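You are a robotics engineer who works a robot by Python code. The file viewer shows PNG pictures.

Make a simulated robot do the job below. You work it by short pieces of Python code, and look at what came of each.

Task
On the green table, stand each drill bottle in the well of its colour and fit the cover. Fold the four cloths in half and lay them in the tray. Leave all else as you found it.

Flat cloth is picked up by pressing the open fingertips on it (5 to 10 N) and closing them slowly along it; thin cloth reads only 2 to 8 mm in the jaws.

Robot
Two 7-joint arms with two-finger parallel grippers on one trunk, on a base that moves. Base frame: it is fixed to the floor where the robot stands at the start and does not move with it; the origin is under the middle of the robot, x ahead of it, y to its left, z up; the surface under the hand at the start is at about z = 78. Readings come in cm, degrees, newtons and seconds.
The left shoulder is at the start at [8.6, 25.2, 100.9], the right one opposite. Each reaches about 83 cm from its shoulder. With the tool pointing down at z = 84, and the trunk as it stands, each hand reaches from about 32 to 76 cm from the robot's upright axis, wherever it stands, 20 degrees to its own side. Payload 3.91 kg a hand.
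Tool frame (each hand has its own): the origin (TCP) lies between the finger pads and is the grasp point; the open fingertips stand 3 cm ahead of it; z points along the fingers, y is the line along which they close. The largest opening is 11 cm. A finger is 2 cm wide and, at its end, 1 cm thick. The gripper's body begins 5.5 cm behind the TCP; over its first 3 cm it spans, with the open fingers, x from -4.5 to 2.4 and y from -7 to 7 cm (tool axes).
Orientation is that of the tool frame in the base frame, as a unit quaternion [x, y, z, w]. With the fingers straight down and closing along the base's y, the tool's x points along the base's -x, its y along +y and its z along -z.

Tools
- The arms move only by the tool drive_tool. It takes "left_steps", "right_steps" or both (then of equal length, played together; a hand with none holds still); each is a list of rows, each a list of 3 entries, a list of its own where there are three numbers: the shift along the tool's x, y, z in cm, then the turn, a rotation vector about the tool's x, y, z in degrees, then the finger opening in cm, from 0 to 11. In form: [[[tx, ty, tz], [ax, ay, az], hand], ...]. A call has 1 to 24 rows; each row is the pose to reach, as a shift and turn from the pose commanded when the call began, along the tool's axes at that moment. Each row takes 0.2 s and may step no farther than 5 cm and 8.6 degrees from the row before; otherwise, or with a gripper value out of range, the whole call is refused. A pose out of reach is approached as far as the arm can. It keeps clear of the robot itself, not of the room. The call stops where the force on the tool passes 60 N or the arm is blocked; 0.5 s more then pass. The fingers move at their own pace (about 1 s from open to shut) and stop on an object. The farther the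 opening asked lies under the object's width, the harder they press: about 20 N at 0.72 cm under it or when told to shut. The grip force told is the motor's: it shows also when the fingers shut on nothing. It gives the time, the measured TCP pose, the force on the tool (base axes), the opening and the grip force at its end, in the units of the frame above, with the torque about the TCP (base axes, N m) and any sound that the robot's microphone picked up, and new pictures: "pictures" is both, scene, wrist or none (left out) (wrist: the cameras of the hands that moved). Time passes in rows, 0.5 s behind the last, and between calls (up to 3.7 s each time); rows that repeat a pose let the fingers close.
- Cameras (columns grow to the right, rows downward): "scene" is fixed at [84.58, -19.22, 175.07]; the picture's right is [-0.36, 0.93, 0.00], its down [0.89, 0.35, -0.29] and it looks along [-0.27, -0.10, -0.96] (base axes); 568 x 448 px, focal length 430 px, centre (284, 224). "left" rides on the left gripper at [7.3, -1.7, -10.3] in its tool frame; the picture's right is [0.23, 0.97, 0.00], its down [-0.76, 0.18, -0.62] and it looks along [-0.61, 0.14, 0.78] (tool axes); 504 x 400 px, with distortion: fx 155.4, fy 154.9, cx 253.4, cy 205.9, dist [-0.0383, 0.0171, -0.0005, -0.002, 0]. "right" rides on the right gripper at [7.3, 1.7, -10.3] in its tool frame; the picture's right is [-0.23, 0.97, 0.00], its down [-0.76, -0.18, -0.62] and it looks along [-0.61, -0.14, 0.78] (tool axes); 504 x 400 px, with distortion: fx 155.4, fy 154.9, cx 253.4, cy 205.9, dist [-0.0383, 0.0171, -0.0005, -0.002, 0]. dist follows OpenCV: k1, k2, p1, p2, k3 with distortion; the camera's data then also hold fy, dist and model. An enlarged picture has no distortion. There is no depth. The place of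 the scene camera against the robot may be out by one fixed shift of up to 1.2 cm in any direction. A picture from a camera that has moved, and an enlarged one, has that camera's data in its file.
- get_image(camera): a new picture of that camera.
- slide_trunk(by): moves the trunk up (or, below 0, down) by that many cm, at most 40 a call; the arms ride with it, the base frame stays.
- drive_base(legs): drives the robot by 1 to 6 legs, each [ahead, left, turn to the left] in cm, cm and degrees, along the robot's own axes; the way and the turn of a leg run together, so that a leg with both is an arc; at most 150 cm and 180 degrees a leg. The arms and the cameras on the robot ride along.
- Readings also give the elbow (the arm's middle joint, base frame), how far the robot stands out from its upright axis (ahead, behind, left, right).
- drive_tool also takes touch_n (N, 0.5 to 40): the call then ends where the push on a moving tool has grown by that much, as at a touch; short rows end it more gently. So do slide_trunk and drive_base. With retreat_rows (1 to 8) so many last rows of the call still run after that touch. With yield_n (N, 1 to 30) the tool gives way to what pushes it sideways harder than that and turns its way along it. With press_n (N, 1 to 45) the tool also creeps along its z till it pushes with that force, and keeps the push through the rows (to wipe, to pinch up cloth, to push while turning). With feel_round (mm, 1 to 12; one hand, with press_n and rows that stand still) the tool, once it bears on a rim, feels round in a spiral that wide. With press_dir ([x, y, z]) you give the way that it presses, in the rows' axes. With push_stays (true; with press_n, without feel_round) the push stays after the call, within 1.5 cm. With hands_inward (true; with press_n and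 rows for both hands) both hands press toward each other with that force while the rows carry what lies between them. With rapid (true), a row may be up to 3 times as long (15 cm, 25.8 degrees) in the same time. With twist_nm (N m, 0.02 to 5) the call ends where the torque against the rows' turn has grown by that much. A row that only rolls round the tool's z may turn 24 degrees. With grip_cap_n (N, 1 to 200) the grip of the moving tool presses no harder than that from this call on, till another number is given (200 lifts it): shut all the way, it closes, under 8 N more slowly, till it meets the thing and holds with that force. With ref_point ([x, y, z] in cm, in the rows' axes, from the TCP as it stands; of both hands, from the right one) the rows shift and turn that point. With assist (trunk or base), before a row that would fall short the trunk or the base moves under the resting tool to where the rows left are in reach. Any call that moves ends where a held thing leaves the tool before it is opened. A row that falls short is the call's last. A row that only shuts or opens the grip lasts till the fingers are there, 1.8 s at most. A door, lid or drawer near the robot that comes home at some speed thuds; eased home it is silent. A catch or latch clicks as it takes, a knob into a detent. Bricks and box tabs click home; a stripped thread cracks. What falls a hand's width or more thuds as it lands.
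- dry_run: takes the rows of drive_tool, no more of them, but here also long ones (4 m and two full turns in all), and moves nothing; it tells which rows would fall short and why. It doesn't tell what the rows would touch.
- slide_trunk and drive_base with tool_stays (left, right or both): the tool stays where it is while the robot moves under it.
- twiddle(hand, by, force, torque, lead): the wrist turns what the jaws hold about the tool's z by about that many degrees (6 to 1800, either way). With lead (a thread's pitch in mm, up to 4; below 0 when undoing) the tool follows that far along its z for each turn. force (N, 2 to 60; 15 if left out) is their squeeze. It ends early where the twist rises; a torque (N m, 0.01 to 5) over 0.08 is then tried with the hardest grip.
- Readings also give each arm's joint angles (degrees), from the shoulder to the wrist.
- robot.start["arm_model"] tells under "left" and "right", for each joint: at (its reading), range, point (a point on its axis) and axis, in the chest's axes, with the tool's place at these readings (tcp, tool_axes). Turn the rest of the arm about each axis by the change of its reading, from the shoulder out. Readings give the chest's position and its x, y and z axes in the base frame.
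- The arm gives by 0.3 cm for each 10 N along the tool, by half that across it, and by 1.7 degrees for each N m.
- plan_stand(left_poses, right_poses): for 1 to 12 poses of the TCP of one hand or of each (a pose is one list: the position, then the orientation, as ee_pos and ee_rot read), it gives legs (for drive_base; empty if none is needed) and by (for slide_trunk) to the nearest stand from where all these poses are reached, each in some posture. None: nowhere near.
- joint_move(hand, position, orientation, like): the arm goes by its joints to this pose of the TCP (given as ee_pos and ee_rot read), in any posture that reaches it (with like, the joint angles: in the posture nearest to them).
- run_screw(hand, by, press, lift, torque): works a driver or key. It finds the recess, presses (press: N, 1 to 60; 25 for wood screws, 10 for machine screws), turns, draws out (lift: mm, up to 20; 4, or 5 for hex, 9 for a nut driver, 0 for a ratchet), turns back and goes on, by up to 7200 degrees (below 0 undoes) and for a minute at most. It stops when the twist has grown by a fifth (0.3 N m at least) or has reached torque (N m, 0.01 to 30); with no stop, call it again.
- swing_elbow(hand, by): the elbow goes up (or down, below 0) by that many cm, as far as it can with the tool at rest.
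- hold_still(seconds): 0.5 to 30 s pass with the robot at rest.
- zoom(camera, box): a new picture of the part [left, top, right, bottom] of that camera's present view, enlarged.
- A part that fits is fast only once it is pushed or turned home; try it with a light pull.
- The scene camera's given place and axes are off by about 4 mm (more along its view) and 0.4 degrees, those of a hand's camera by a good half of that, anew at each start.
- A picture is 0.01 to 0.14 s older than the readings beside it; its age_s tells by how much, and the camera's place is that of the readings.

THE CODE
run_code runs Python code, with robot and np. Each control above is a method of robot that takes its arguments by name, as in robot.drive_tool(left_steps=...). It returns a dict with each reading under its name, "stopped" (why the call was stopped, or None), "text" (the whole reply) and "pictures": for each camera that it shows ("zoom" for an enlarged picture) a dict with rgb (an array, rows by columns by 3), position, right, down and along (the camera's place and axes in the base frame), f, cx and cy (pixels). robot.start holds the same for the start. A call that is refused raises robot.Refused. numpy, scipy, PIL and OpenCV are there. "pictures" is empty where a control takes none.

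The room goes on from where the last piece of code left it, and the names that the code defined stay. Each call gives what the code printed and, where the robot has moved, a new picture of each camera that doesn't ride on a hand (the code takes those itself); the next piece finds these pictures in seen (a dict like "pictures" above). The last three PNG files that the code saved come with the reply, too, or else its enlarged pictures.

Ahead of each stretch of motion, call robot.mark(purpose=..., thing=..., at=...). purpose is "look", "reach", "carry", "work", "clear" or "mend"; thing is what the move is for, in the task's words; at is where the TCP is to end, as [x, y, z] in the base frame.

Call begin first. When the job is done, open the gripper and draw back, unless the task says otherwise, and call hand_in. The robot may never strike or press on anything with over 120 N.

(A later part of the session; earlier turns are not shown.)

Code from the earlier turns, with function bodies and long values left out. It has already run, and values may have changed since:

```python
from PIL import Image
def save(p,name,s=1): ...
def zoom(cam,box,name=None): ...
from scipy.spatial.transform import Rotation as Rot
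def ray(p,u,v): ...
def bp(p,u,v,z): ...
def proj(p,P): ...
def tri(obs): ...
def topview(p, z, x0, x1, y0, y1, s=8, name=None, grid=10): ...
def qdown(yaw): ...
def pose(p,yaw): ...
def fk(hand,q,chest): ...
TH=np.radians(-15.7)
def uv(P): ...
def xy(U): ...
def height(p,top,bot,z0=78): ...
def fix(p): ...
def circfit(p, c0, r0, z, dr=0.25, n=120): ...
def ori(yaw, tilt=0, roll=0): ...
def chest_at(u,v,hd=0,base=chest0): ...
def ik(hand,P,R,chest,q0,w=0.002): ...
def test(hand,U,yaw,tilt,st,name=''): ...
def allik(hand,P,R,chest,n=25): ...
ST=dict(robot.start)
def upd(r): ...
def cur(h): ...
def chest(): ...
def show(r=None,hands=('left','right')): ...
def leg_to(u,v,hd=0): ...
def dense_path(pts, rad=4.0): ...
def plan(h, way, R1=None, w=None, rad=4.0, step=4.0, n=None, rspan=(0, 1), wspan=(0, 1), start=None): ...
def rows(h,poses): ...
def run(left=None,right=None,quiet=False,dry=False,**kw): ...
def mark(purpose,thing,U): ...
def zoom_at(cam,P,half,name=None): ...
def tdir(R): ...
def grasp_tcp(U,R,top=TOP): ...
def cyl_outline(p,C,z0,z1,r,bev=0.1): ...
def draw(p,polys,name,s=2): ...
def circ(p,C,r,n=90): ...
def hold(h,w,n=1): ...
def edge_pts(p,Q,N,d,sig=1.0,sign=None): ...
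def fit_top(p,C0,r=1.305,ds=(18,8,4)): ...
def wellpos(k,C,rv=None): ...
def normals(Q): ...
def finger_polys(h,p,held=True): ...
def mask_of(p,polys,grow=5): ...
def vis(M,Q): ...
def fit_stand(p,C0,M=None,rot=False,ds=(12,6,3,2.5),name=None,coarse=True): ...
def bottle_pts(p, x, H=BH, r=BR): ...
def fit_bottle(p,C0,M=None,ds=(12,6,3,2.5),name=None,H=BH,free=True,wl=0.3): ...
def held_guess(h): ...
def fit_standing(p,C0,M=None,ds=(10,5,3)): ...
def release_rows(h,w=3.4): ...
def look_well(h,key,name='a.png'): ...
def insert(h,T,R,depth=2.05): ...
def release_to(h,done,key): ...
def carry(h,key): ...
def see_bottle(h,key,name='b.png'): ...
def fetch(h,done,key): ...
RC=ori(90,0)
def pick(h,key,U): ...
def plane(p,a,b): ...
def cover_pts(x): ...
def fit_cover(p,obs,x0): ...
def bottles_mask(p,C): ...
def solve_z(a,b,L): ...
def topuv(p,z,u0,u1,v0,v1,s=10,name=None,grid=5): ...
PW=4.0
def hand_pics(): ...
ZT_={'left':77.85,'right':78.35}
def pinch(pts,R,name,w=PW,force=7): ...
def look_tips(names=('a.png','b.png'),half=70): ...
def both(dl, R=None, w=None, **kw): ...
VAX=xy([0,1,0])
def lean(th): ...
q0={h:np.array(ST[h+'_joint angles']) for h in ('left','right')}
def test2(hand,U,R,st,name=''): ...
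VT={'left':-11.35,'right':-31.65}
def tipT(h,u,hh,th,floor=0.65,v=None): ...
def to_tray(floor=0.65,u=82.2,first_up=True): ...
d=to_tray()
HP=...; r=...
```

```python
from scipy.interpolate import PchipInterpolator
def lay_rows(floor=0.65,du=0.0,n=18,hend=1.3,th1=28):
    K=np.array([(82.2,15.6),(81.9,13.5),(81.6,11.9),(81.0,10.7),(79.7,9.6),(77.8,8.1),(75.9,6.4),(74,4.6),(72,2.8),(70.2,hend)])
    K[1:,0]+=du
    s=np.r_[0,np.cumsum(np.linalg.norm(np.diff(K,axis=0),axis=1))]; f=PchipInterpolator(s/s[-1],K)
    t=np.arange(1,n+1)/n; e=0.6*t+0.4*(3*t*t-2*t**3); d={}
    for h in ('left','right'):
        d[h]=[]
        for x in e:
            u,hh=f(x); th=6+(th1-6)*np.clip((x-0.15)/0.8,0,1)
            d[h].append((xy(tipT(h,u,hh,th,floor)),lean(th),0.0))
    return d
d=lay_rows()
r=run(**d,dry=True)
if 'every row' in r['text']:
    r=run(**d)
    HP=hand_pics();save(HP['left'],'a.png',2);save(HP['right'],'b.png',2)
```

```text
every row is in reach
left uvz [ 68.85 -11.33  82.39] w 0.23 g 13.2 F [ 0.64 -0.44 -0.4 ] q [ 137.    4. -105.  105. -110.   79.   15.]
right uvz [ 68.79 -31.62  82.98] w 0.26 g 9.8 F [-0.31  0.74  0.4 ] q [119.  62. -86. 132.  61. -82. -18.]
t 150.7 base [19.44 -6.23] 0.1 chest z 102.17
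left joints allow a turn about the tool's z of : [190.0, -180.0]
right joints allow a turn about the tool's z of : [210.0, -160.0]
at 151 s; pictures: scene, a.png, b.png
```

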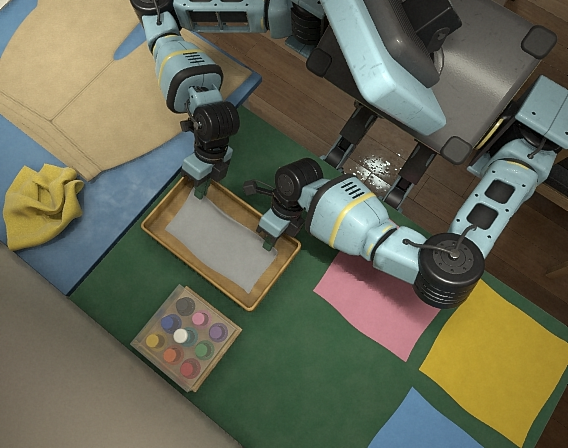

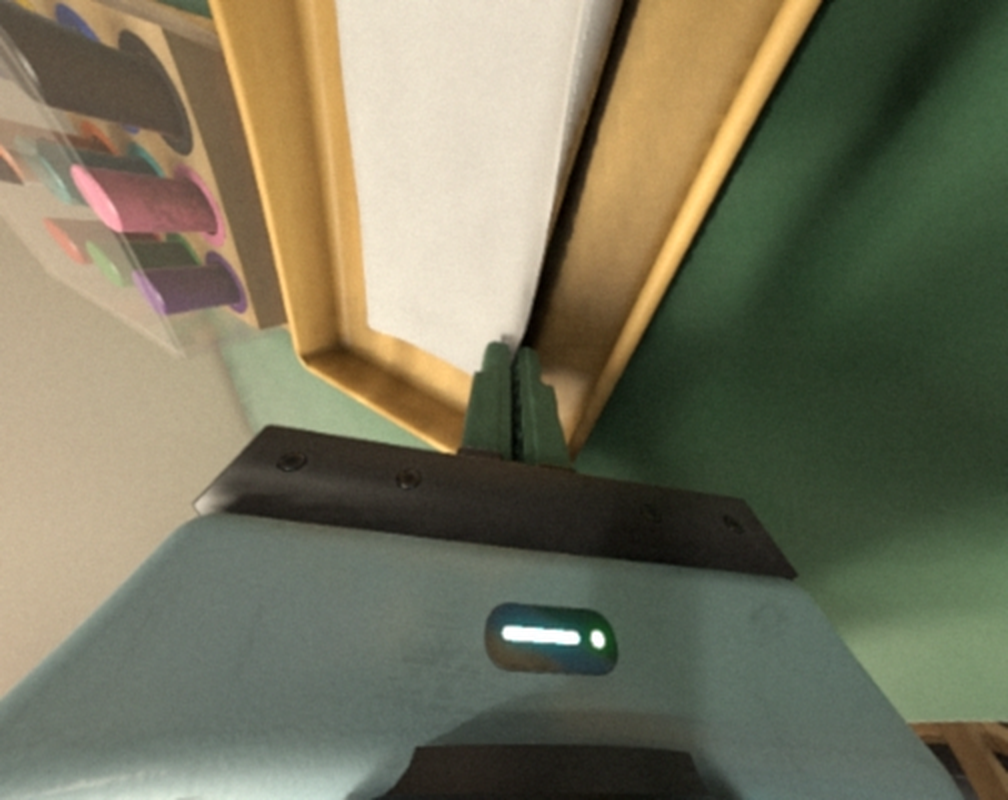

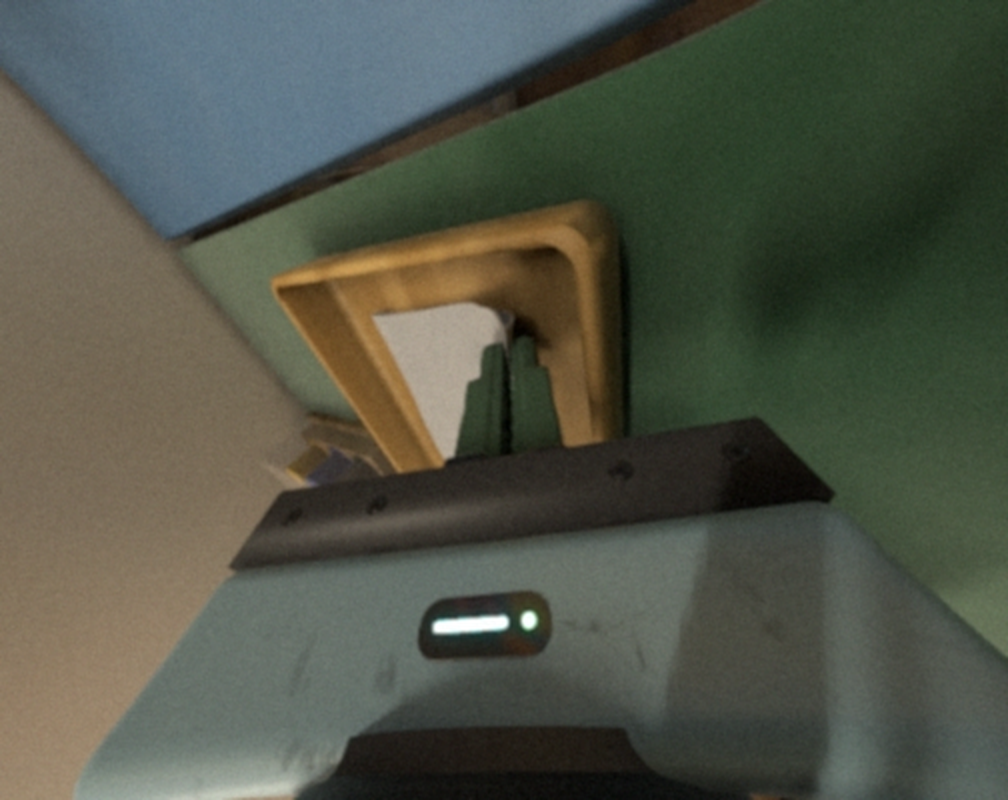

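```python
def let_go(name):
    mark('clear',name+' cloth',uv(cur('right')[0])+[-2,0,5])
    return run(left=release_rows('left',1.8),right=release_rows('right',1.8),quiet=True)
def away(targets,R=RC,zhover=3.6,step=3.5):
    d={}
    for n in (None,1):
        N=None if n is None else max(len(x) for x in d.values())
        for h in ('left','right'):
            P,R0=cur(h);U=uv(P); a=U-5.5*tdir(R0)+[-0.6,0,0]
            T=np.array([*targets[h],ZT_[h]+3+zhover]) if len(targets[h])==2 else np.array(targets[h],float)
            m=T+(a-T)*0.3; m[2]=max(a[2]+1,T[2])
            d[h]=plan(h,[a,m,T],R,PW,rad=[1.8,4],rspan=(0.1,0.8),wspan=(0.15,0.7),step=step,n=N)
    return d
let_go('grey')
d=away({'left':(59.9,25.1),'right':(59.5,4.7)})
r=run(**d,dry=True)
if 'every row' in r['text']:
    mark('reach','pink cloth',[59.5,4.7,81.3])
    r=run(**d)
    ZTr=zoom_at('scene',xy([74.5,-21.8,80]),78,'a.png')
    def ends_view(uc,vl,vr,name='c.png'):
        HP=hand_pics()
        topuv(HP['right'],ZT_['right'],uc-16,uc+16,vr-8,vr+14,22,'b1.png',2);topuv(HP['left'],ZT_['left'],uc-16,uc+16,vl-12,vl+10,22,'b2.png',2)
        Image.fromarray(np.hstack([np.array(Image.open('b2.png')),np.array(Image.open('b1.png'))])).save(name)
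        return HP
    HP=ends_view(60,25,5)
```

```text
every row is in reach
left uvz [59.86 25.11 84.43] w 4.06 g 0.0 F [ 0.11 -0.39 -1.  ] q [ 139.   72. -100.  131.  -85.   89.  -32.]
right uvz [59.46  4.72 84.89] w 4.12 g 0.1 F [ 0.11 -0.39 -0.2 ] q [124.  -4. -85.  95.  90. -96.   9.]
t 155.0 base [19.44 -6.23] 0.1 chest z 102.19
left joints allow a turn about the tool's z of : [140.0, -200.0]
right joints allow a turn about the tool's z of : [160.0, -180.0]
at 155 s; pictures: scene, b1.png, b2.png, c.png
```

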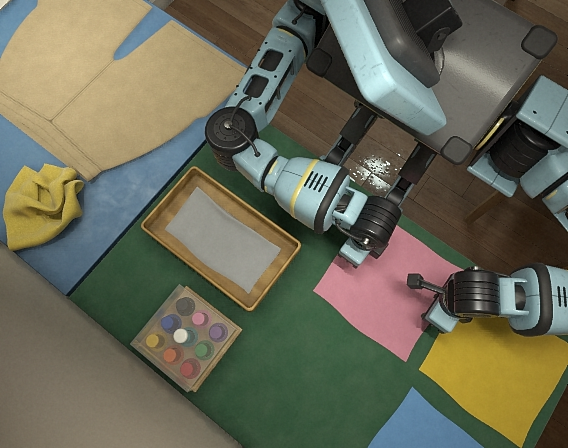

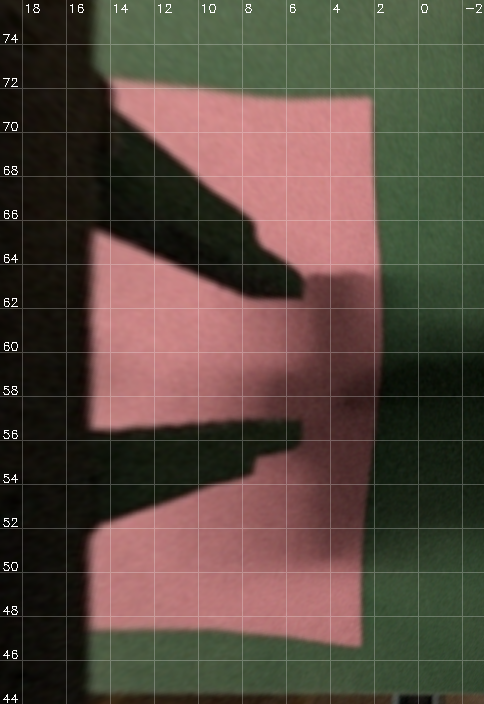

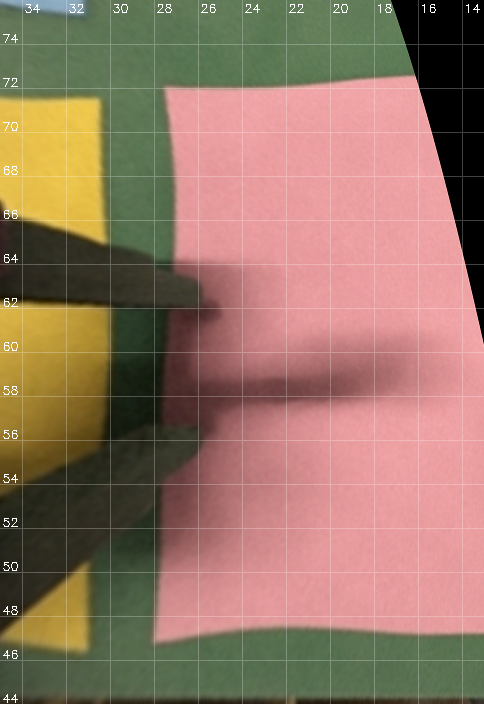

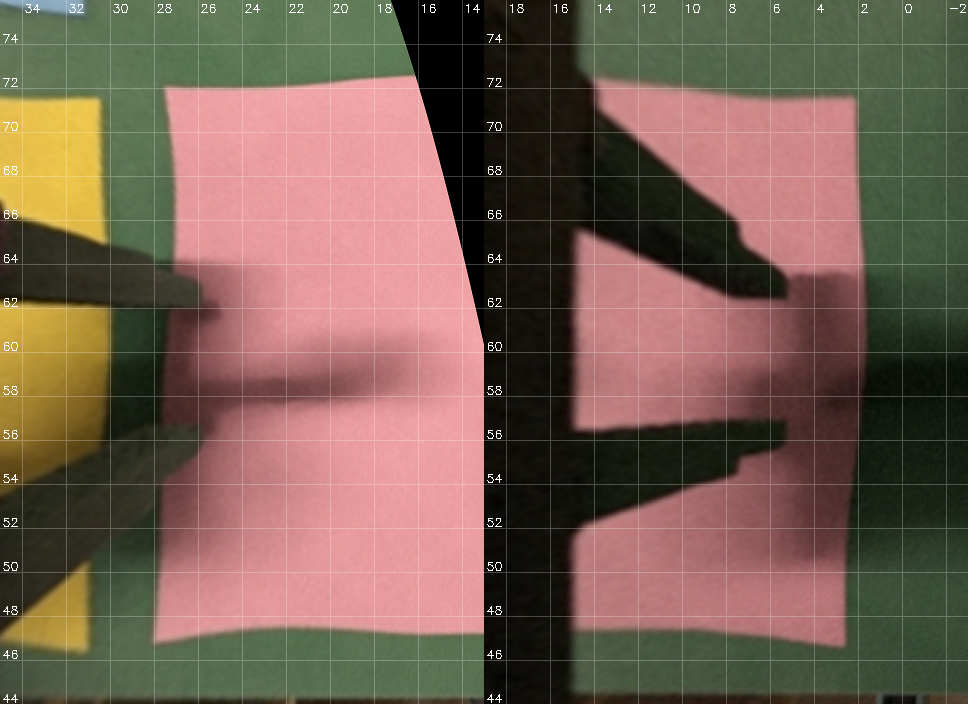

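```python
def tray_view(z=78.9,name='a.png'):
    p=zoom_at('scene',xy([74.5,-21.8,80]),76)
    topuv(p,z,62,88,-41,-3,28,name,2); return p
ZTr=tray_view(); save(ZTr,'b.png',2)
```

```text
at 155 s; pictures: a.png, b.png
```

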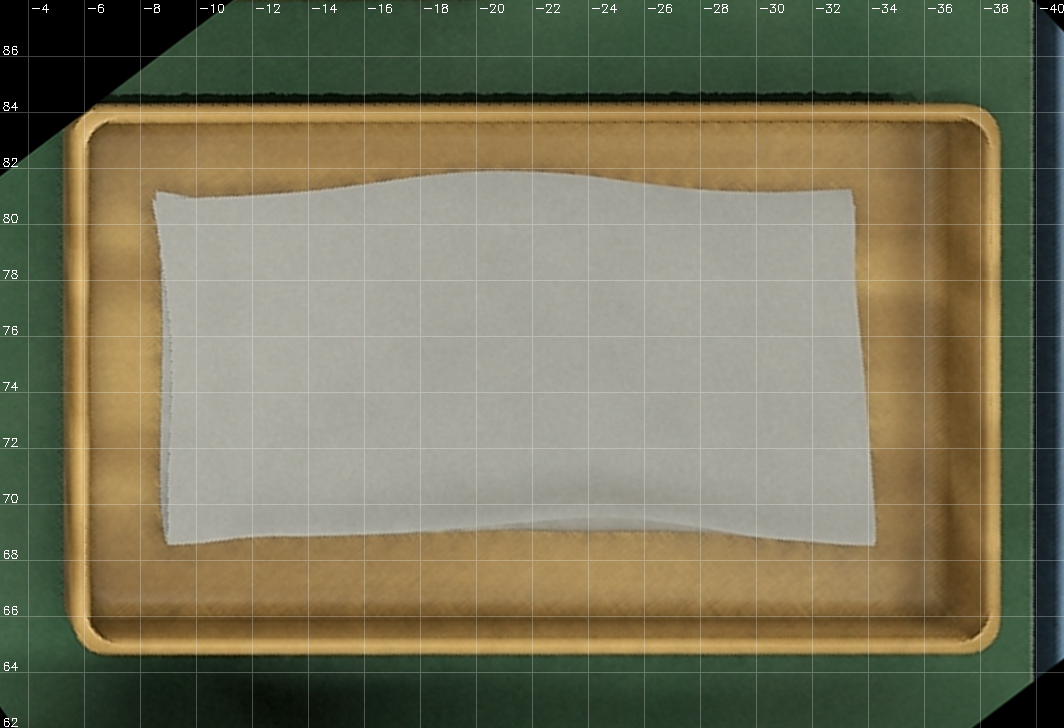

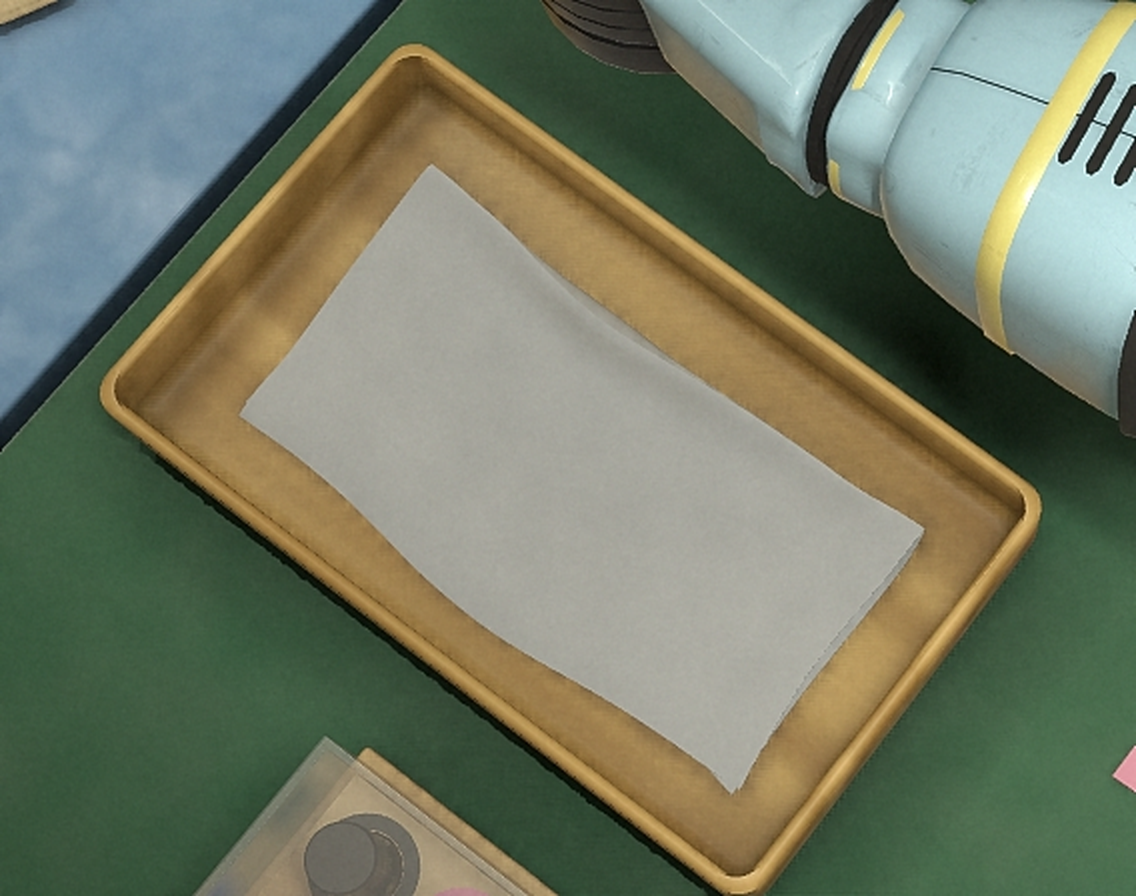

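```python
def pinch(pts,R,name,w=PW,force=7):
    d={h:plan(h,[[*pts[h],ZT_[h]+3.0+0.35]],R[h] if isinstance(R,dict) else R,w,n=4) for h in pts}
    mark('reach',name+' cloth',[*pts['right'],81.2])
    r=run(**d,quiet=True)
    if r['stopped']: return r
    ws=[w]*4+list(np.linspace(w,0.8,7)[1:])+[0.0,0.0]
    d={h:[(cur(h)[0],cur(h)[1],x) for x in ws] for h in pts}
    mark('work',name+' cloth',[*pts['right'],81.0])
    return run(**d,press_n=force)
def held_ok(): return all(0.12<ST[h+'_width']<0.8 for h in ('left','right'))
r=pinch({'left':(59.6,24.9),'right':(59.4,4.6)},RC,'pink')
HP=ends_view(60,25,5)
if held_ok():
    d=both([[0,0,10.5],[5,0,15.5]],None,0.0,step=2.2,rad=4)
    r=run(**d,dry=True)
    if 'every row' in r['text']:
        mark('work','pink cloth',[64.4,4.6,96.5])
        r=run(**d)
        HP=hand_pics();Image.fromarray(np.hstack([HP['left']['rgb'],HP['right']['rgb']])).save('a.png')
```

```text
STOPPED: stopped in row 5 (left hand): the held thing left the tool; the commanded pose is now the measured one
left uvz [59.65 24.94 80.86] w 3.48 g 0.1 F [-0.44  0.08  2.6 ] q [ 136.   72. -105.  131.  -90.   85.  -30.]
right uvz [59.44  4.61 81.2 ] w 3.31 g 0.0 F [1.17 0.64 1.8 ] q [122.  -4. -88.  95.  87. -92.   9.]
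t 157.9 base [19.44 -6.23] 0.1 chest z 102.19
left_mean force : [-0.04, 0.33, 4.2]
right_mean force : [0.16, -0.19, 3.68]
left joints allow a turn about the tool's z of : [140.0, -200.0]
right joints allow a turn about the tool's z of : [170.0, -180.0]
stopped in row 5 (left hand) : the held thing left the tool; the commanded pose is now the measured one
at 158 s; pictures: scene, b1.png, b2.png, c.png
```

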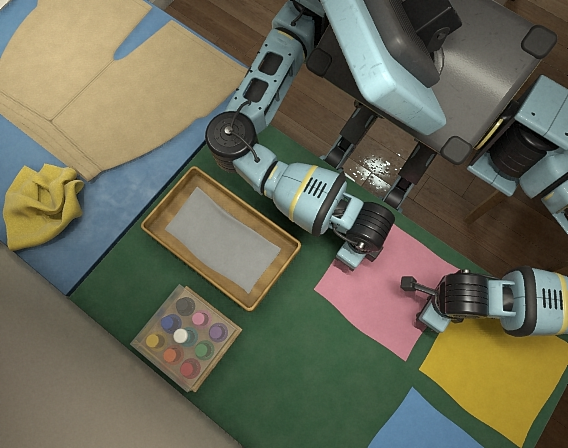

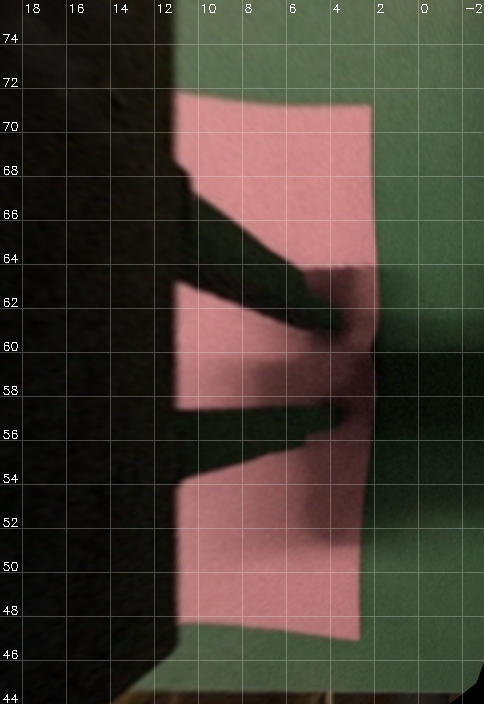

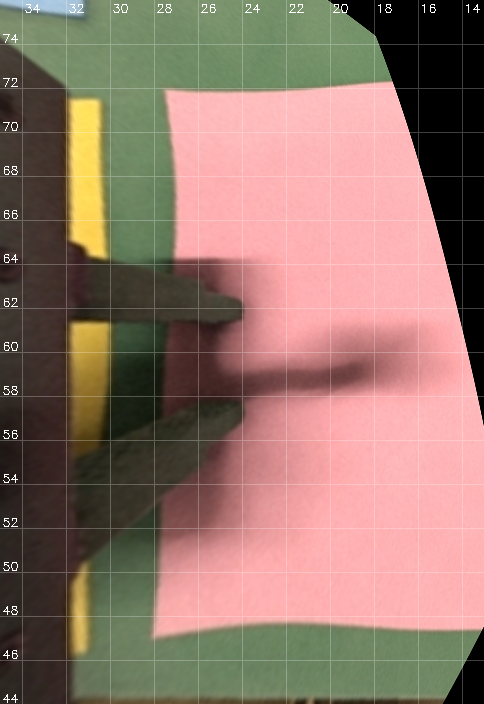

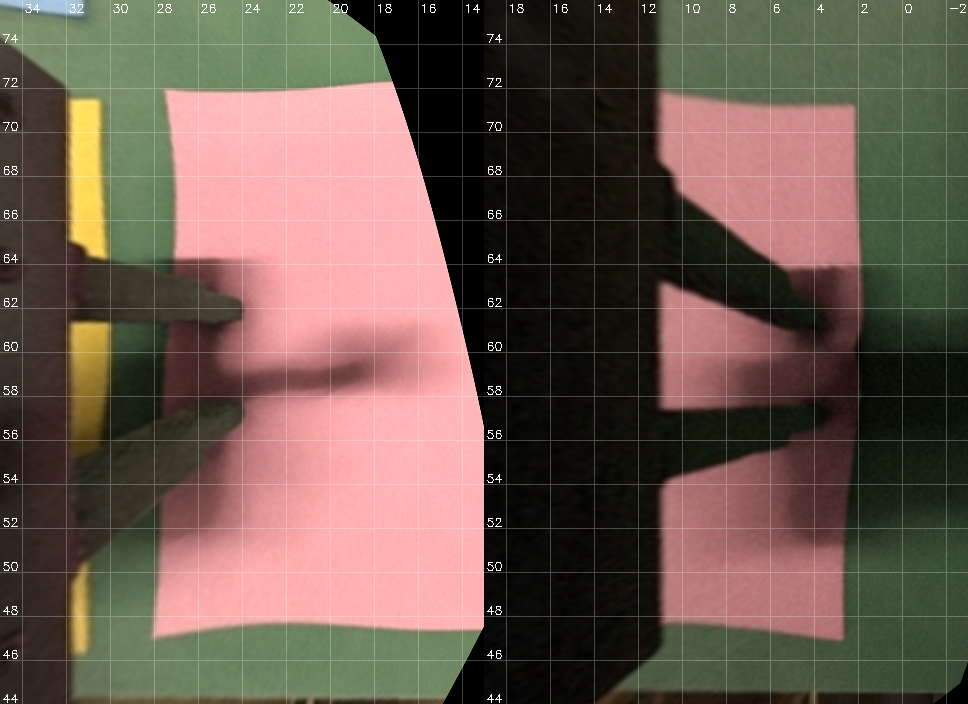

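```python
def close_on(force=7,nh=3):
    d={}
    for h in ('left','right'):
        w=ST[h+'_width']; ws=[w]*nh+list(np.linspace(w,0.8,7)[1:])+[0.0,0.0]
        d[h]=[(cur(h)[0],cur(h)[1],x) for x in ws]
    return run(**d,press_n=force)
def ends_view(uc,vl,vr,name='c.png'):
    HP=hand_pics()
    topuv(HP['right'],ZT_['right'],uc-16,uc+16,vr-8,vr+14,22,'/tmp/b1.png',2);topuv(HP['left'],ZT_['left'],uc-16,uc+16,vl-12,vl+10,22,'/tmp/b2.png',2)
    Image.fromarray(np.hstack([np.array(Image.open('/tmp/b2.png')),np.array(Image.open('/tmp/b1.png'))])).save(name)
    return HP
r=close_on()
HP=ends_view(60,25,5)
if held_ok():
    d=both([[0,0,10.5],[5,0,15.5]],None,0.0,step=2.2,rad=4)
    r=run(**d,dry=True)
    if 'every row' in r['text']:
        mark('work','pink cloth',[64.4,4.6,96.5])
        r=run(**d)
        HP=hand_pics();Image.fromarray(np.hstack([HP['left']['rgb'],HP['right']['rgb']])).save('a.png')
```

```text
left uvz [59.73 24.88 80.83] w 0.23 g 17.1 F [ 0.25 -0.14  6.6 ] q [ 136.   71. -104.  131.  -90.   85.  -30.]
right uvz [59.36  4.66 81.17] w 0.26 g 12.8 F [-1.5   0.51  6.8 ] q [122.  -4. -88.  95.  86. -92.   9.]
t 163.7 base [19.44 -6.23] 0.1 chest z 102.22
left_mean force : [0.67, -0.69, 6.58]
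right_mean force : [0.08, 0.37, 6.77]
left joints allow a turn about the tool's z of : [140.0, -200.0]
right joints allow a turn about the tool's z of : [170.0, -180.0]
every row is in reach
left uvz [64.71 24.93 96.  ] w 0.23 g 17.6 F [-0.13 -1.39 -0.4 ] q [149.  63. -94. 115. -72. 101. -36.]
right uvz [64.43  4.63 96.35] w 0.24 g 13.1 F [-0.17  0.99 -0.3 ] q [ 137.   -6.  -79.   80.  100. -102.   -3.]
t 166.2 base [19.44 -6.23] 0.1 chest z 102.43
left joints allow a turn about the tool's z of : [130.0, -210.0]
right joints allow a turn about the tool's z of : [180.0, -170.0]
at 167 s; pictures: scene, b2.png, c.png, a.png
```

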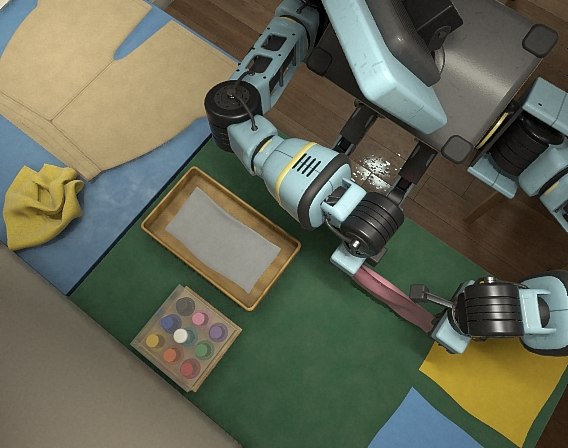

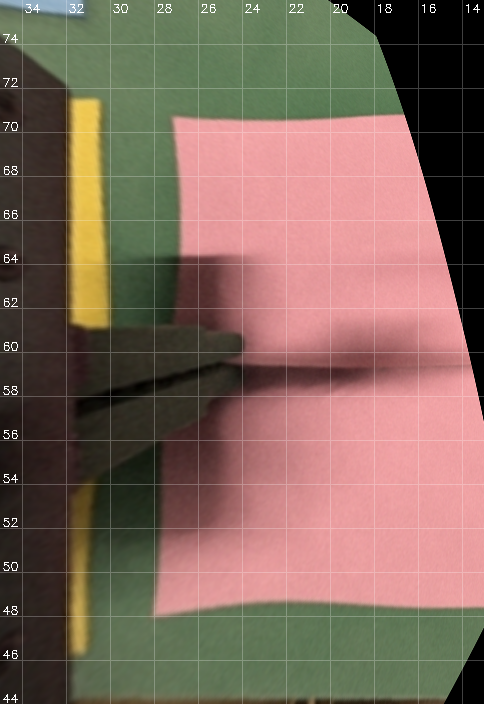

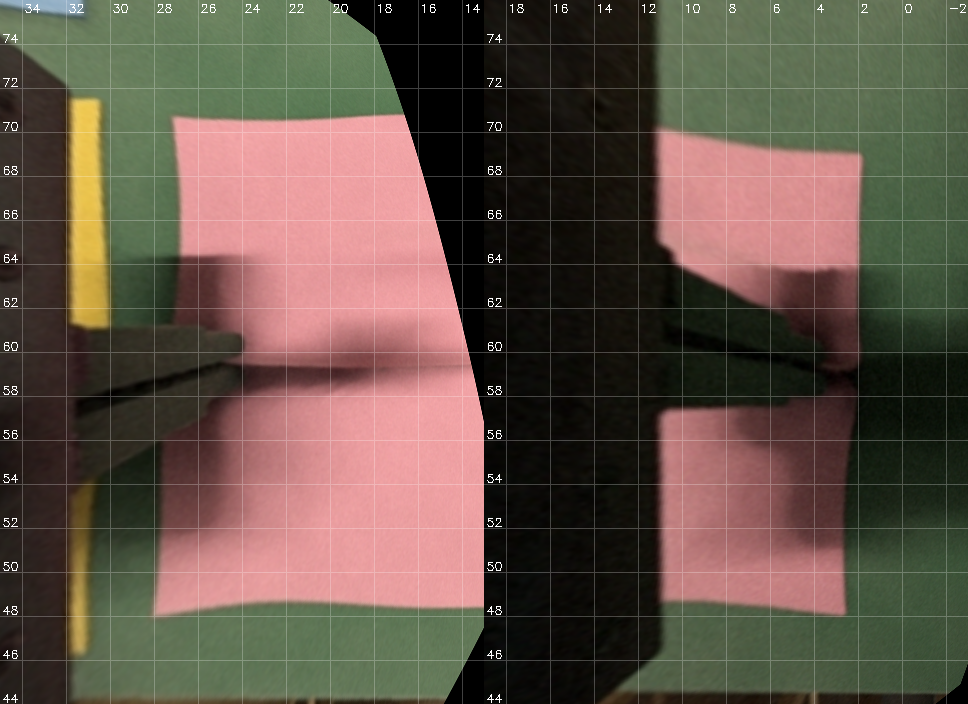

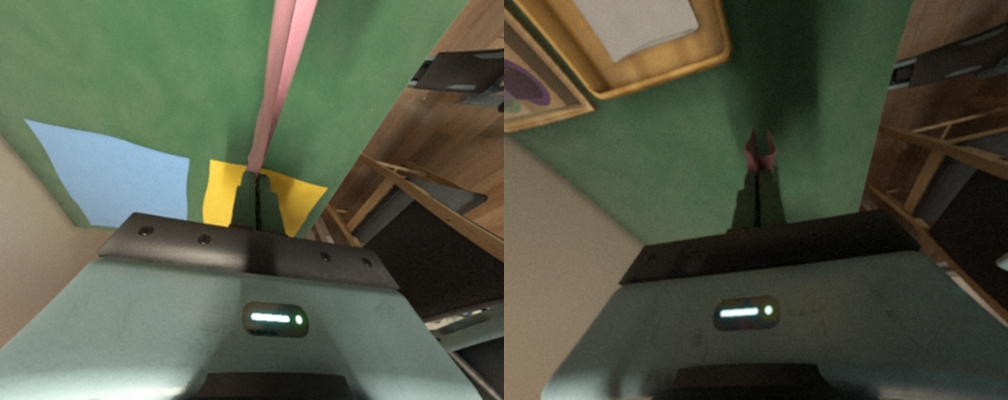

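```python
VT={'left':-11.45,'right':-31.55}
mark('carry','pink cloth',tipT('right',70.2,1.3,28,1.05))
d=to_tray(floor=1.05,u=82.0)
r=run(**d,dry=True)
if 'every row' in r['text']:
    r=run(**d)
    HP=hand_pics();Image.fromarray(np.hstack([HP['left']['rgb'],HP['right']['rgb']])).save('a.png')
    if held_ok() and not r['stopped']:
        r=run(**lay_rows(floor=1.05,du=-0.1))
        HP=hand_pics();Image.fromarray(np.hstack([HP['left']['rgb'],HP['right']['rgb']])).save('b.png')
        ZTr=tray_view(79.3,'c.png')
```

```text
every row is in reach
left uvz [ 81.71 -11.5   97.43] w 0.23 g 17.0 F [ 0.3  -0.33 -0.6 ] q [144.  -9. -94.  43. -77.  95. -38.]
right uvz [ 81.68 -31.62  98.02] w 0.24 g 12.7 F [-0.3   0.33  0.  ] q [ 138.   36.  -83.   77.   93. -103.  -49.]
t 171.1 base [19.44 -6.23] 0.1 chest z 102.03
left joints allow a turn about the tool's z of : [130.0, -190.0]
right joints allow a turn about the tool's z of : [220.0, -120.0]
left uvz [ 68.61 -11.42  82.91] w 0.23 g 17.1 F [ 0.92  0.05 -0.5 ] q [ 142.    3. -108.  105. -106.   75.   16.]
right uvz [ 68.81 -31.36  83.25] w 0.24 g 12.7 F [-0.26  0.55  0.1 ] q [122.  62. -88. 132.  61. -81. -17.]
t 175.7 base [19.44 -6.23] 0.1 chest z 102.24
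left joints allow a turn about the tool's z of : [190.0, -180.0]
right joints allow a turn about the tool's z of : [210.0, -160.0]
at 176 s; pictures: scene, a.png, b.png, c.png
```

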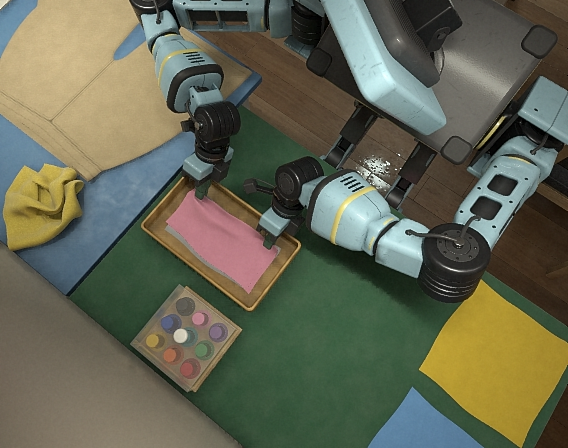

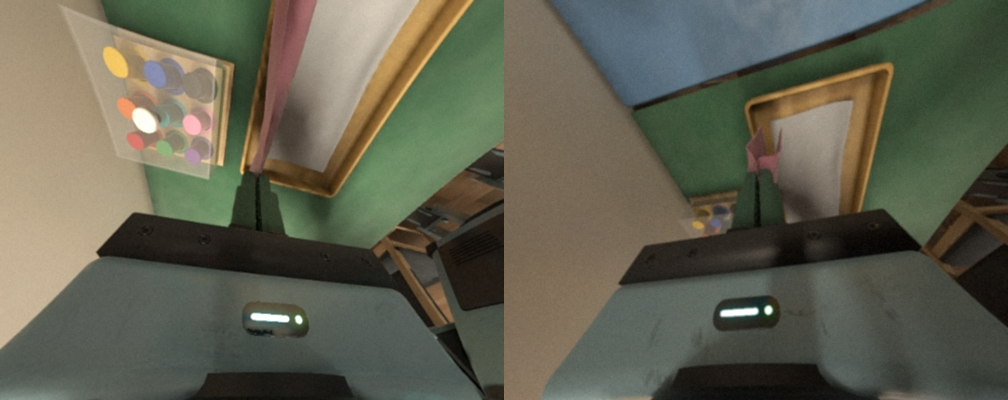

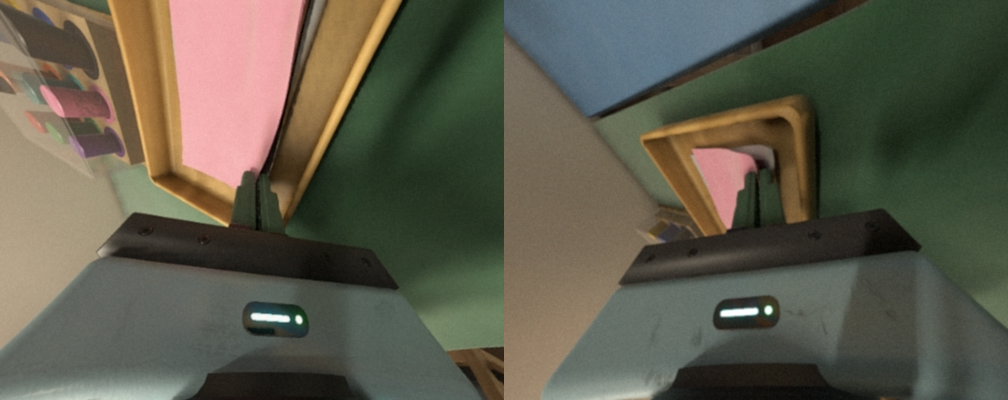

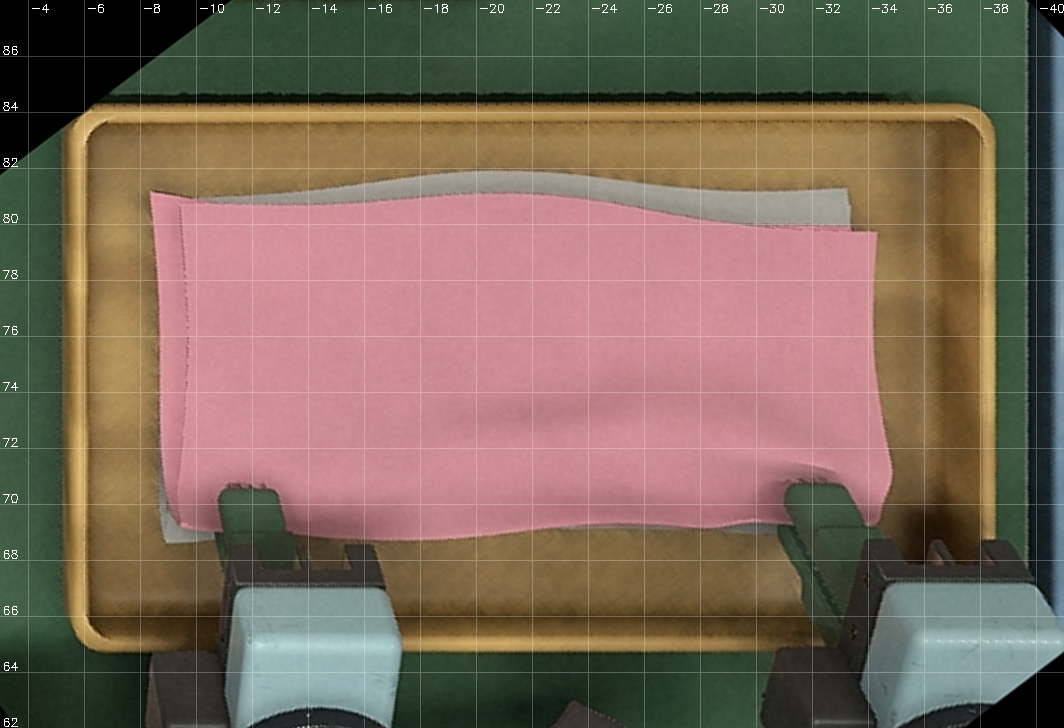

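```python
q0={'left':np.array([139,60,-100,120,-85,89,-32.]),'right':np.array([124,0,-85,90,90,-96,0.])}
PY={'left':(59.7,52.7),'right':(59.3,32.7)};PB={'left':(88.5,53.0),'right':(88.1,33.0)}
def rear(st):
    a=np.radians(st[2]);return [np.round([st[0]+x*np.cos(a)-y*np.sin(a),st[1]+x*np.sin(a)+y*np.cos(a)]) for x,y in [(-32,20),(-15,20),(0,38),(4,-20)]]
for nm,Pp,sts in [('yellow',PY,[(19,13,12),(20,14,15),(21,10,15)]),('blue',PB,[(30,15,12),(30,18,15),(31,14,15),(31,20,15)])]:
    for st in sts:
        print(nm,st,rear(st))
        for h in ('left','right'):
            test2(h,[*Pp[h],81],RC,st,'low');test2(h,[Pp[h][0]+(3 if nm=='yellow' else -4),Pp[h][1]-2,97],RC,st,'up')
```

```text
yellow (19, 13, 12) [array([-16.,  26.]), array([ 0., 29.]), array([11., 50.]), array([27., -6.])]
  left low [59.7 52.7 81. ] q [ 134.   61. -102.  114.  -88.   84.  -49.] err 0.00 elbow [ 35.  70. 103.] d 40
  left up [62.7 50.7 97. ] q [147.  52. -93. 103. -74. 101. -50.] err 0.00 elbow [ 38.  68. 109.] d 45
  right low [59.3 32.7 81. ] q [121.  -4. -87.  88.  86. -93.  14.] err 0.00 elbow [64.  2. 99.] d 50
  right up [62.3 30.7 97. ] q [ 136.   -2.  -76.   81.   99. -105.    8.] err 0.00 elbow [ 64.   1. 108.] d 52
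yellow (20, 14, 15) [array([-16.,  25.]), array([ 0., 29.]), array([10., 51.]), array([29., -4.])]
  left low [59.7 52.7 81. ] q [ 134.   56. -102.  114.  -88.   84.  -48.] err 0.00 elbow [ 35.  71. 103.] d 40
  left up [62.7 50.7 97. ] q [147.  48. -92. 103. -73. 100. -49.] err 0.00 elbow [ 38.  68. 110.] d 45
  right low [59.3 32.7 81. ] q [121.   1. -87.  95.  86. -93.  19.] err 0.00 elbow [66.  3. 99.] d 48
  right up [62.3 30.7 97. ] q [ 136.    3.  -76.   89.  100. -105.   13.] err 0.00 elbow [ 66.   1. 108.] d 50
yellow (21, 10, 15) [array([-15.,  21.]), array([ 1., 25.]), array([11., 47.]), array([30., -8.])]
  left low [59.7 52.7 81. ] q [ 134.   62. -102.  113.  -88.   84.  -54.] err 0.00 elbow [ 33.  68. 103.] d 40
  left up [62.7 50.7 97. ] q [147.  53. -93. 102. -74. 101. -54.] err 0.00 elbow [ 37.  66. 109.] d 45
  right low [59.3 32.7 81. ] q [121.  -6. -87.  87.  86. -93.  18.] err 0.00 elbow [66.  3. 99.] d 51
  right up [62.3 30.7 97. ] q [ 136.   -4.  -76.   81.   99. -104.   12.] err 0.00 elbow [ 66.   1. 108.] d 53
blue (30, 15, 12) [array([-5., 28.]), array([11., 31.]), array([22., 52.]), array([38., -4.])]
  left low [88.5 53.  81. ] q [129.  32. -99.  68. -84.  85. -67.] err 0.00 elbow [ 59.  62. 102.] d 57
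  left up [84.5 51.  97. ] q [144.  35. -94.  75. -77. 100. -61.] err 0.00 elbow [ 57.  63. 110.] d 54
  right low [88.1 33.  81. ] q [123.  -6. -87.  51.  86. -91. -21.] err 0.00 elbow [ 74.   5. 100.] d 60
  right up [84.1 31.  97. ] q [ 136.   -2.  -79.   62.   95. -105.  -13.] err 0.00 elbow [ 75.   3. 108.] d 58
blue (30, 18, 15) [array([-6., 29.]), array([10., 33.]), array([20., 55.]), array([39., -0.])]
  left low [88.5 53.  81. ] q [129.  24. -98.  65. -84.  85. -65.] err 0.00 elbow [ 59.  63. 102.] d 57
  left up [84.5 51.  97. ] q [143.  27. -93.  72. -76. 100. -59.] err 0.00 elbow [ 57.  64. 110.] d 55
  right low [88.1 33.  81. ] q [122.   6. -87.  66.  86. -91. -15.] err 0.00 elbow [77.  4. 99.] d 57
  right up [84.1 31.  97. ] q [ 135.    9.  -78.   74.   96. -106.   -8.] err 0.00 elbow [ 77.   2. 107.] d 55
blue (31, 14, 15) [array([-5., 25.]), array([11., 29.]), array([21., 51.]), array([40., -4.])]
  left low [88.5 53.  81. ] q [129.  29. -99.  66. -84.  85. -69.] err 0.00 elbow [ 59.  61. 102.] d 57
  left up [84.5 51.  97. ] q [143.  32. -93.  74. -77. 100. -62.] err 0.00 elbow [ 56.  62. 110.] d 55
  right low [88.1 33.  81. ] q [123.  -2. -87.  58.  86. -91. -16.] err 0.00 elbow [ 77.   4. 100.] d 59
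  right up [84.1 31.  97. ] q [ 136.    2.  -78.   67.   95. -105.   -8.] err 0.00 elbow [ 77.   2. 108.] d 57
blue (31, 20, 15) [array([-5., 31.]), array([11., 35.]), array([21., 57.]), array([40.,  2.])]
  left low [88.5 53.  81. ] q [129.  24. -99.  69. -84.  85. -61.] err 0.00 elbow [ 60.  65. 103.] d 56
  left up [84.5 51.  97. ] q [143.  27. -93.  76. -76.  99. -55.] err 0.00 elbow [ 58.  66. 110.] d 54
  right low [88.1 33.  81. ] q [122.  10. -87.  73.  86. -92. -12.] err 0.00 elbow [79.  4. 99.] d 55
  right up [84.1 31.  97. ] q [ 135.   13.  -77.   80.   97. -106.   -5.] err 0.00 elbow [ 78.   2. 107.] d 53
at 176 s; pictures: none, as the robot has not moved
```

```python
def base_uvh():
    b=ST['robot x, y, heading']; U=uv([b[0],b[1],0]); return U[0],U[1],b[2]-np.degrees(TH)
def pre_pose(U,R,st):
    u,v,hd=base_uvh(); Q=Rot.from_euler('z',hd-st[2],degrees=True)
    return Q.apply(np.array(U)-[st[0],st[1],0])+[u,v,0],Q*R
def go_cloth(done,name,Pp,st,zh=7.0):
    let_go(done)
    T={h:pre_pose([*Pp[h],ZT_[h]+3+zh],RC,st) for h in Pp}
    d=away({h:T[h][0] for h in T},T['left'][1])
    r=run(**d,dry=True)
    if 'every row' not in r['text']: return
    mark('reach',name+' cloth',[*Pp['right'],81.3])
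    r=run(**d)
    if r['stopped']: return
    return True
STY=(21,11,15)
if go_cloth('pink','yellow',PY,STY):
    ZTr=tray_view(79.3,'a.png')
    r=upd(robot.drive_base(legs=[leg_to(*STY)]));show(r)
    HP=ends_view(60,53,33)
```

```text
every row is in reach
left uvz [67.42 24.19 87.68] w 4.04 g 0.1 F [ 0.37 -0.21 -0.4 ] q [ 148.   61. -108.  114.  -79.   87.  -53.]
right uvz [61.99  4.91 88.1 ] w 4.04 g 0.1 F [-0.26 -0.18 -0.4 ] q [130.  -5. -84.  88.  95. -96.  19.]
t 179.9 base [19.44 -6.23] 0.1 chest z 101.99
left joints allow a turn about the tool's z of : [120.0, -230.0]
right joints allow a turn about the tool's z of : [150.0, -190.0]
left uvz [59.77 52.56 87.74] w 4.04 g 0.0 F [ 0.22 -0.04 -0.5 ] q [ 148.   61. -108.  114.  -79.   87.  -53.]
right uvz [59.46 32.64 88.16] w 4.04 g 0.0 F [ 0.   0.  -0.3] q [130.  -5. -84.  88.  95. -96.  19.]
t 182.3 base [21.54 10.99] 14.8 chest z 102.0
at 182 s; pictures: scene, b1.png, b2.png, c.png
```

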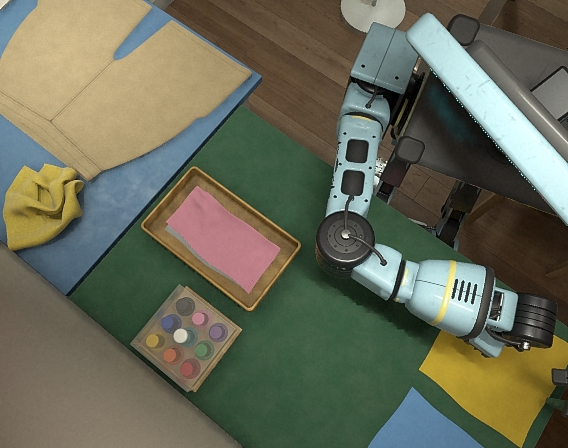

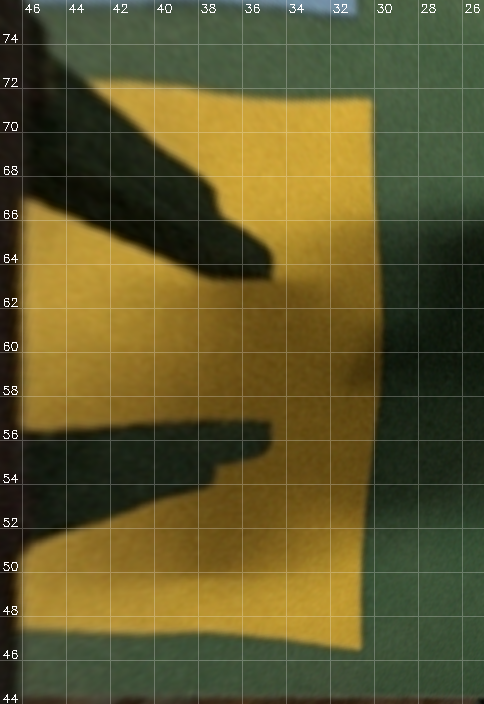

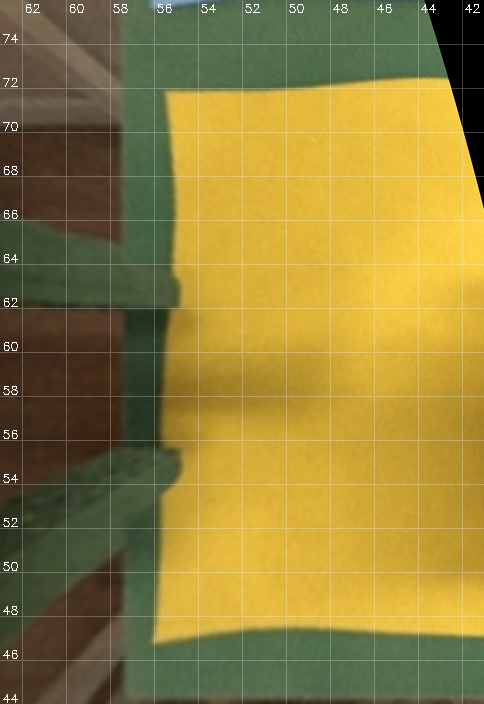

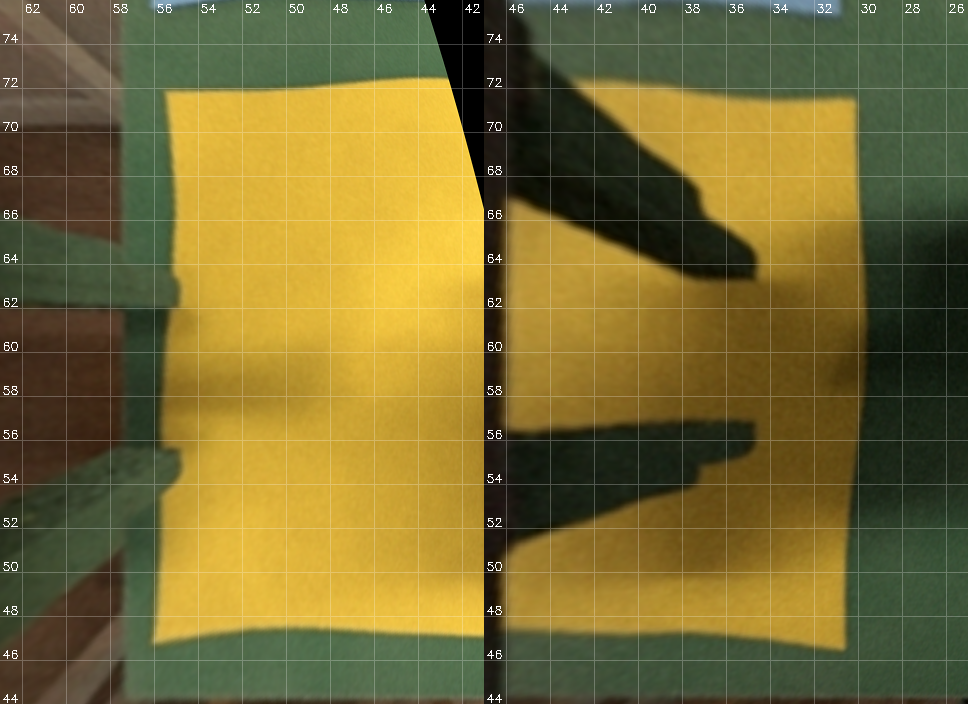

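```python
def pinch(pts,R,name,w=PW,force=7):
    d={h:plan(h,[[*pts[h],ZT_[h]+3.0+0.4]],R,w,n=6) for h in pts}
    mark('reach',name+' cloth',[*pts['right'],81.2])
    r=run(**d,quiet=True)
    if r['stopped']: return r
    ws=[w]*5+list(np.linspace(w,0.8,9)[1:])+[0.0,0.0]
    d={h:[(cur(h)[0],cur(h)[1],x) for x in ws] for h in pts}
    mark('work',name+' cloth',[*pts['right'],81.0])
    return run(**d,press_n=force)
r=pinch({'left':(59.6,52.9),'right':(59.3,32.5)},RC,'yellow')
HP=ends_view(60,53,33,'b.png')
if held_ok():
    d={}
    for h,dv in (('left',-0.1),('right',0.1)):
        U=uv(cur(h)[0]); d[h]=plan(h,[U+[0,0,10.5],U+[5,dv-2,16.8]],None,0.0,step=2.2,rad=4,n=12)
    r=run(**d,dry=True)
    if 'every row' in r['text']:
        mark('work','yellow cloth',[64.3,30.6,98])
        r=run(**d)
        HP=hand_pics();Image.fromarray(np.hstack([HP['left']['rgb'],HP['right']['rgb']])).save('a.png')
ZTr=tray_view(79.3,'c.png')
```

```text
left uvz [59.57 52.85 80.77] w 0.26 g 8.6 F [ 0.24 -0.87  8.  ] q [ 140.   61. -110.  115.  -87.   80.  -53.]
right uvz [59.27 32.48 81.2 ] w 0.24 g 14.2 F [0.87 0.24 5.5 ] q [123.  -4. -89.  90.  88. -91.  20.]
t 192.0 base [21.54 11.01] 14.8 chest z 102.0
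left_mean force : [0.03, -0.51, 6.63]
right_mean force : [0.68, -0.17, 6.53]
left joints allow a turn about the tool's z of : [120.0, -220.0]
right joints allow a turn about the tool's z of : [150.0, -190.0]
every row is in reach
left uvz [64.59 50.79 97.27] w 0.24 g 8.3 F [ 0.05 -0.19 -0.9 ] q [ 153.   50. -101.   99.  -71.   97.  -56.]
right uvz [64.36 30.64 97.6 ] w 0.24 g 13.8 F [-0.07 -0.12 -0.2 ] q [ 139.   -2.  -79.   80.  102. -102.   10.]
t 194.8 base [21.53 11.01] 14.8 chest z 102.08
left joints allow a turn about the tool's z of : [120.0, -230.0]
right joints allow a turn about the tool's z of : [180.0, -180.0]
at 196 s; pictures: scene, b.png, a.png, c.png
```

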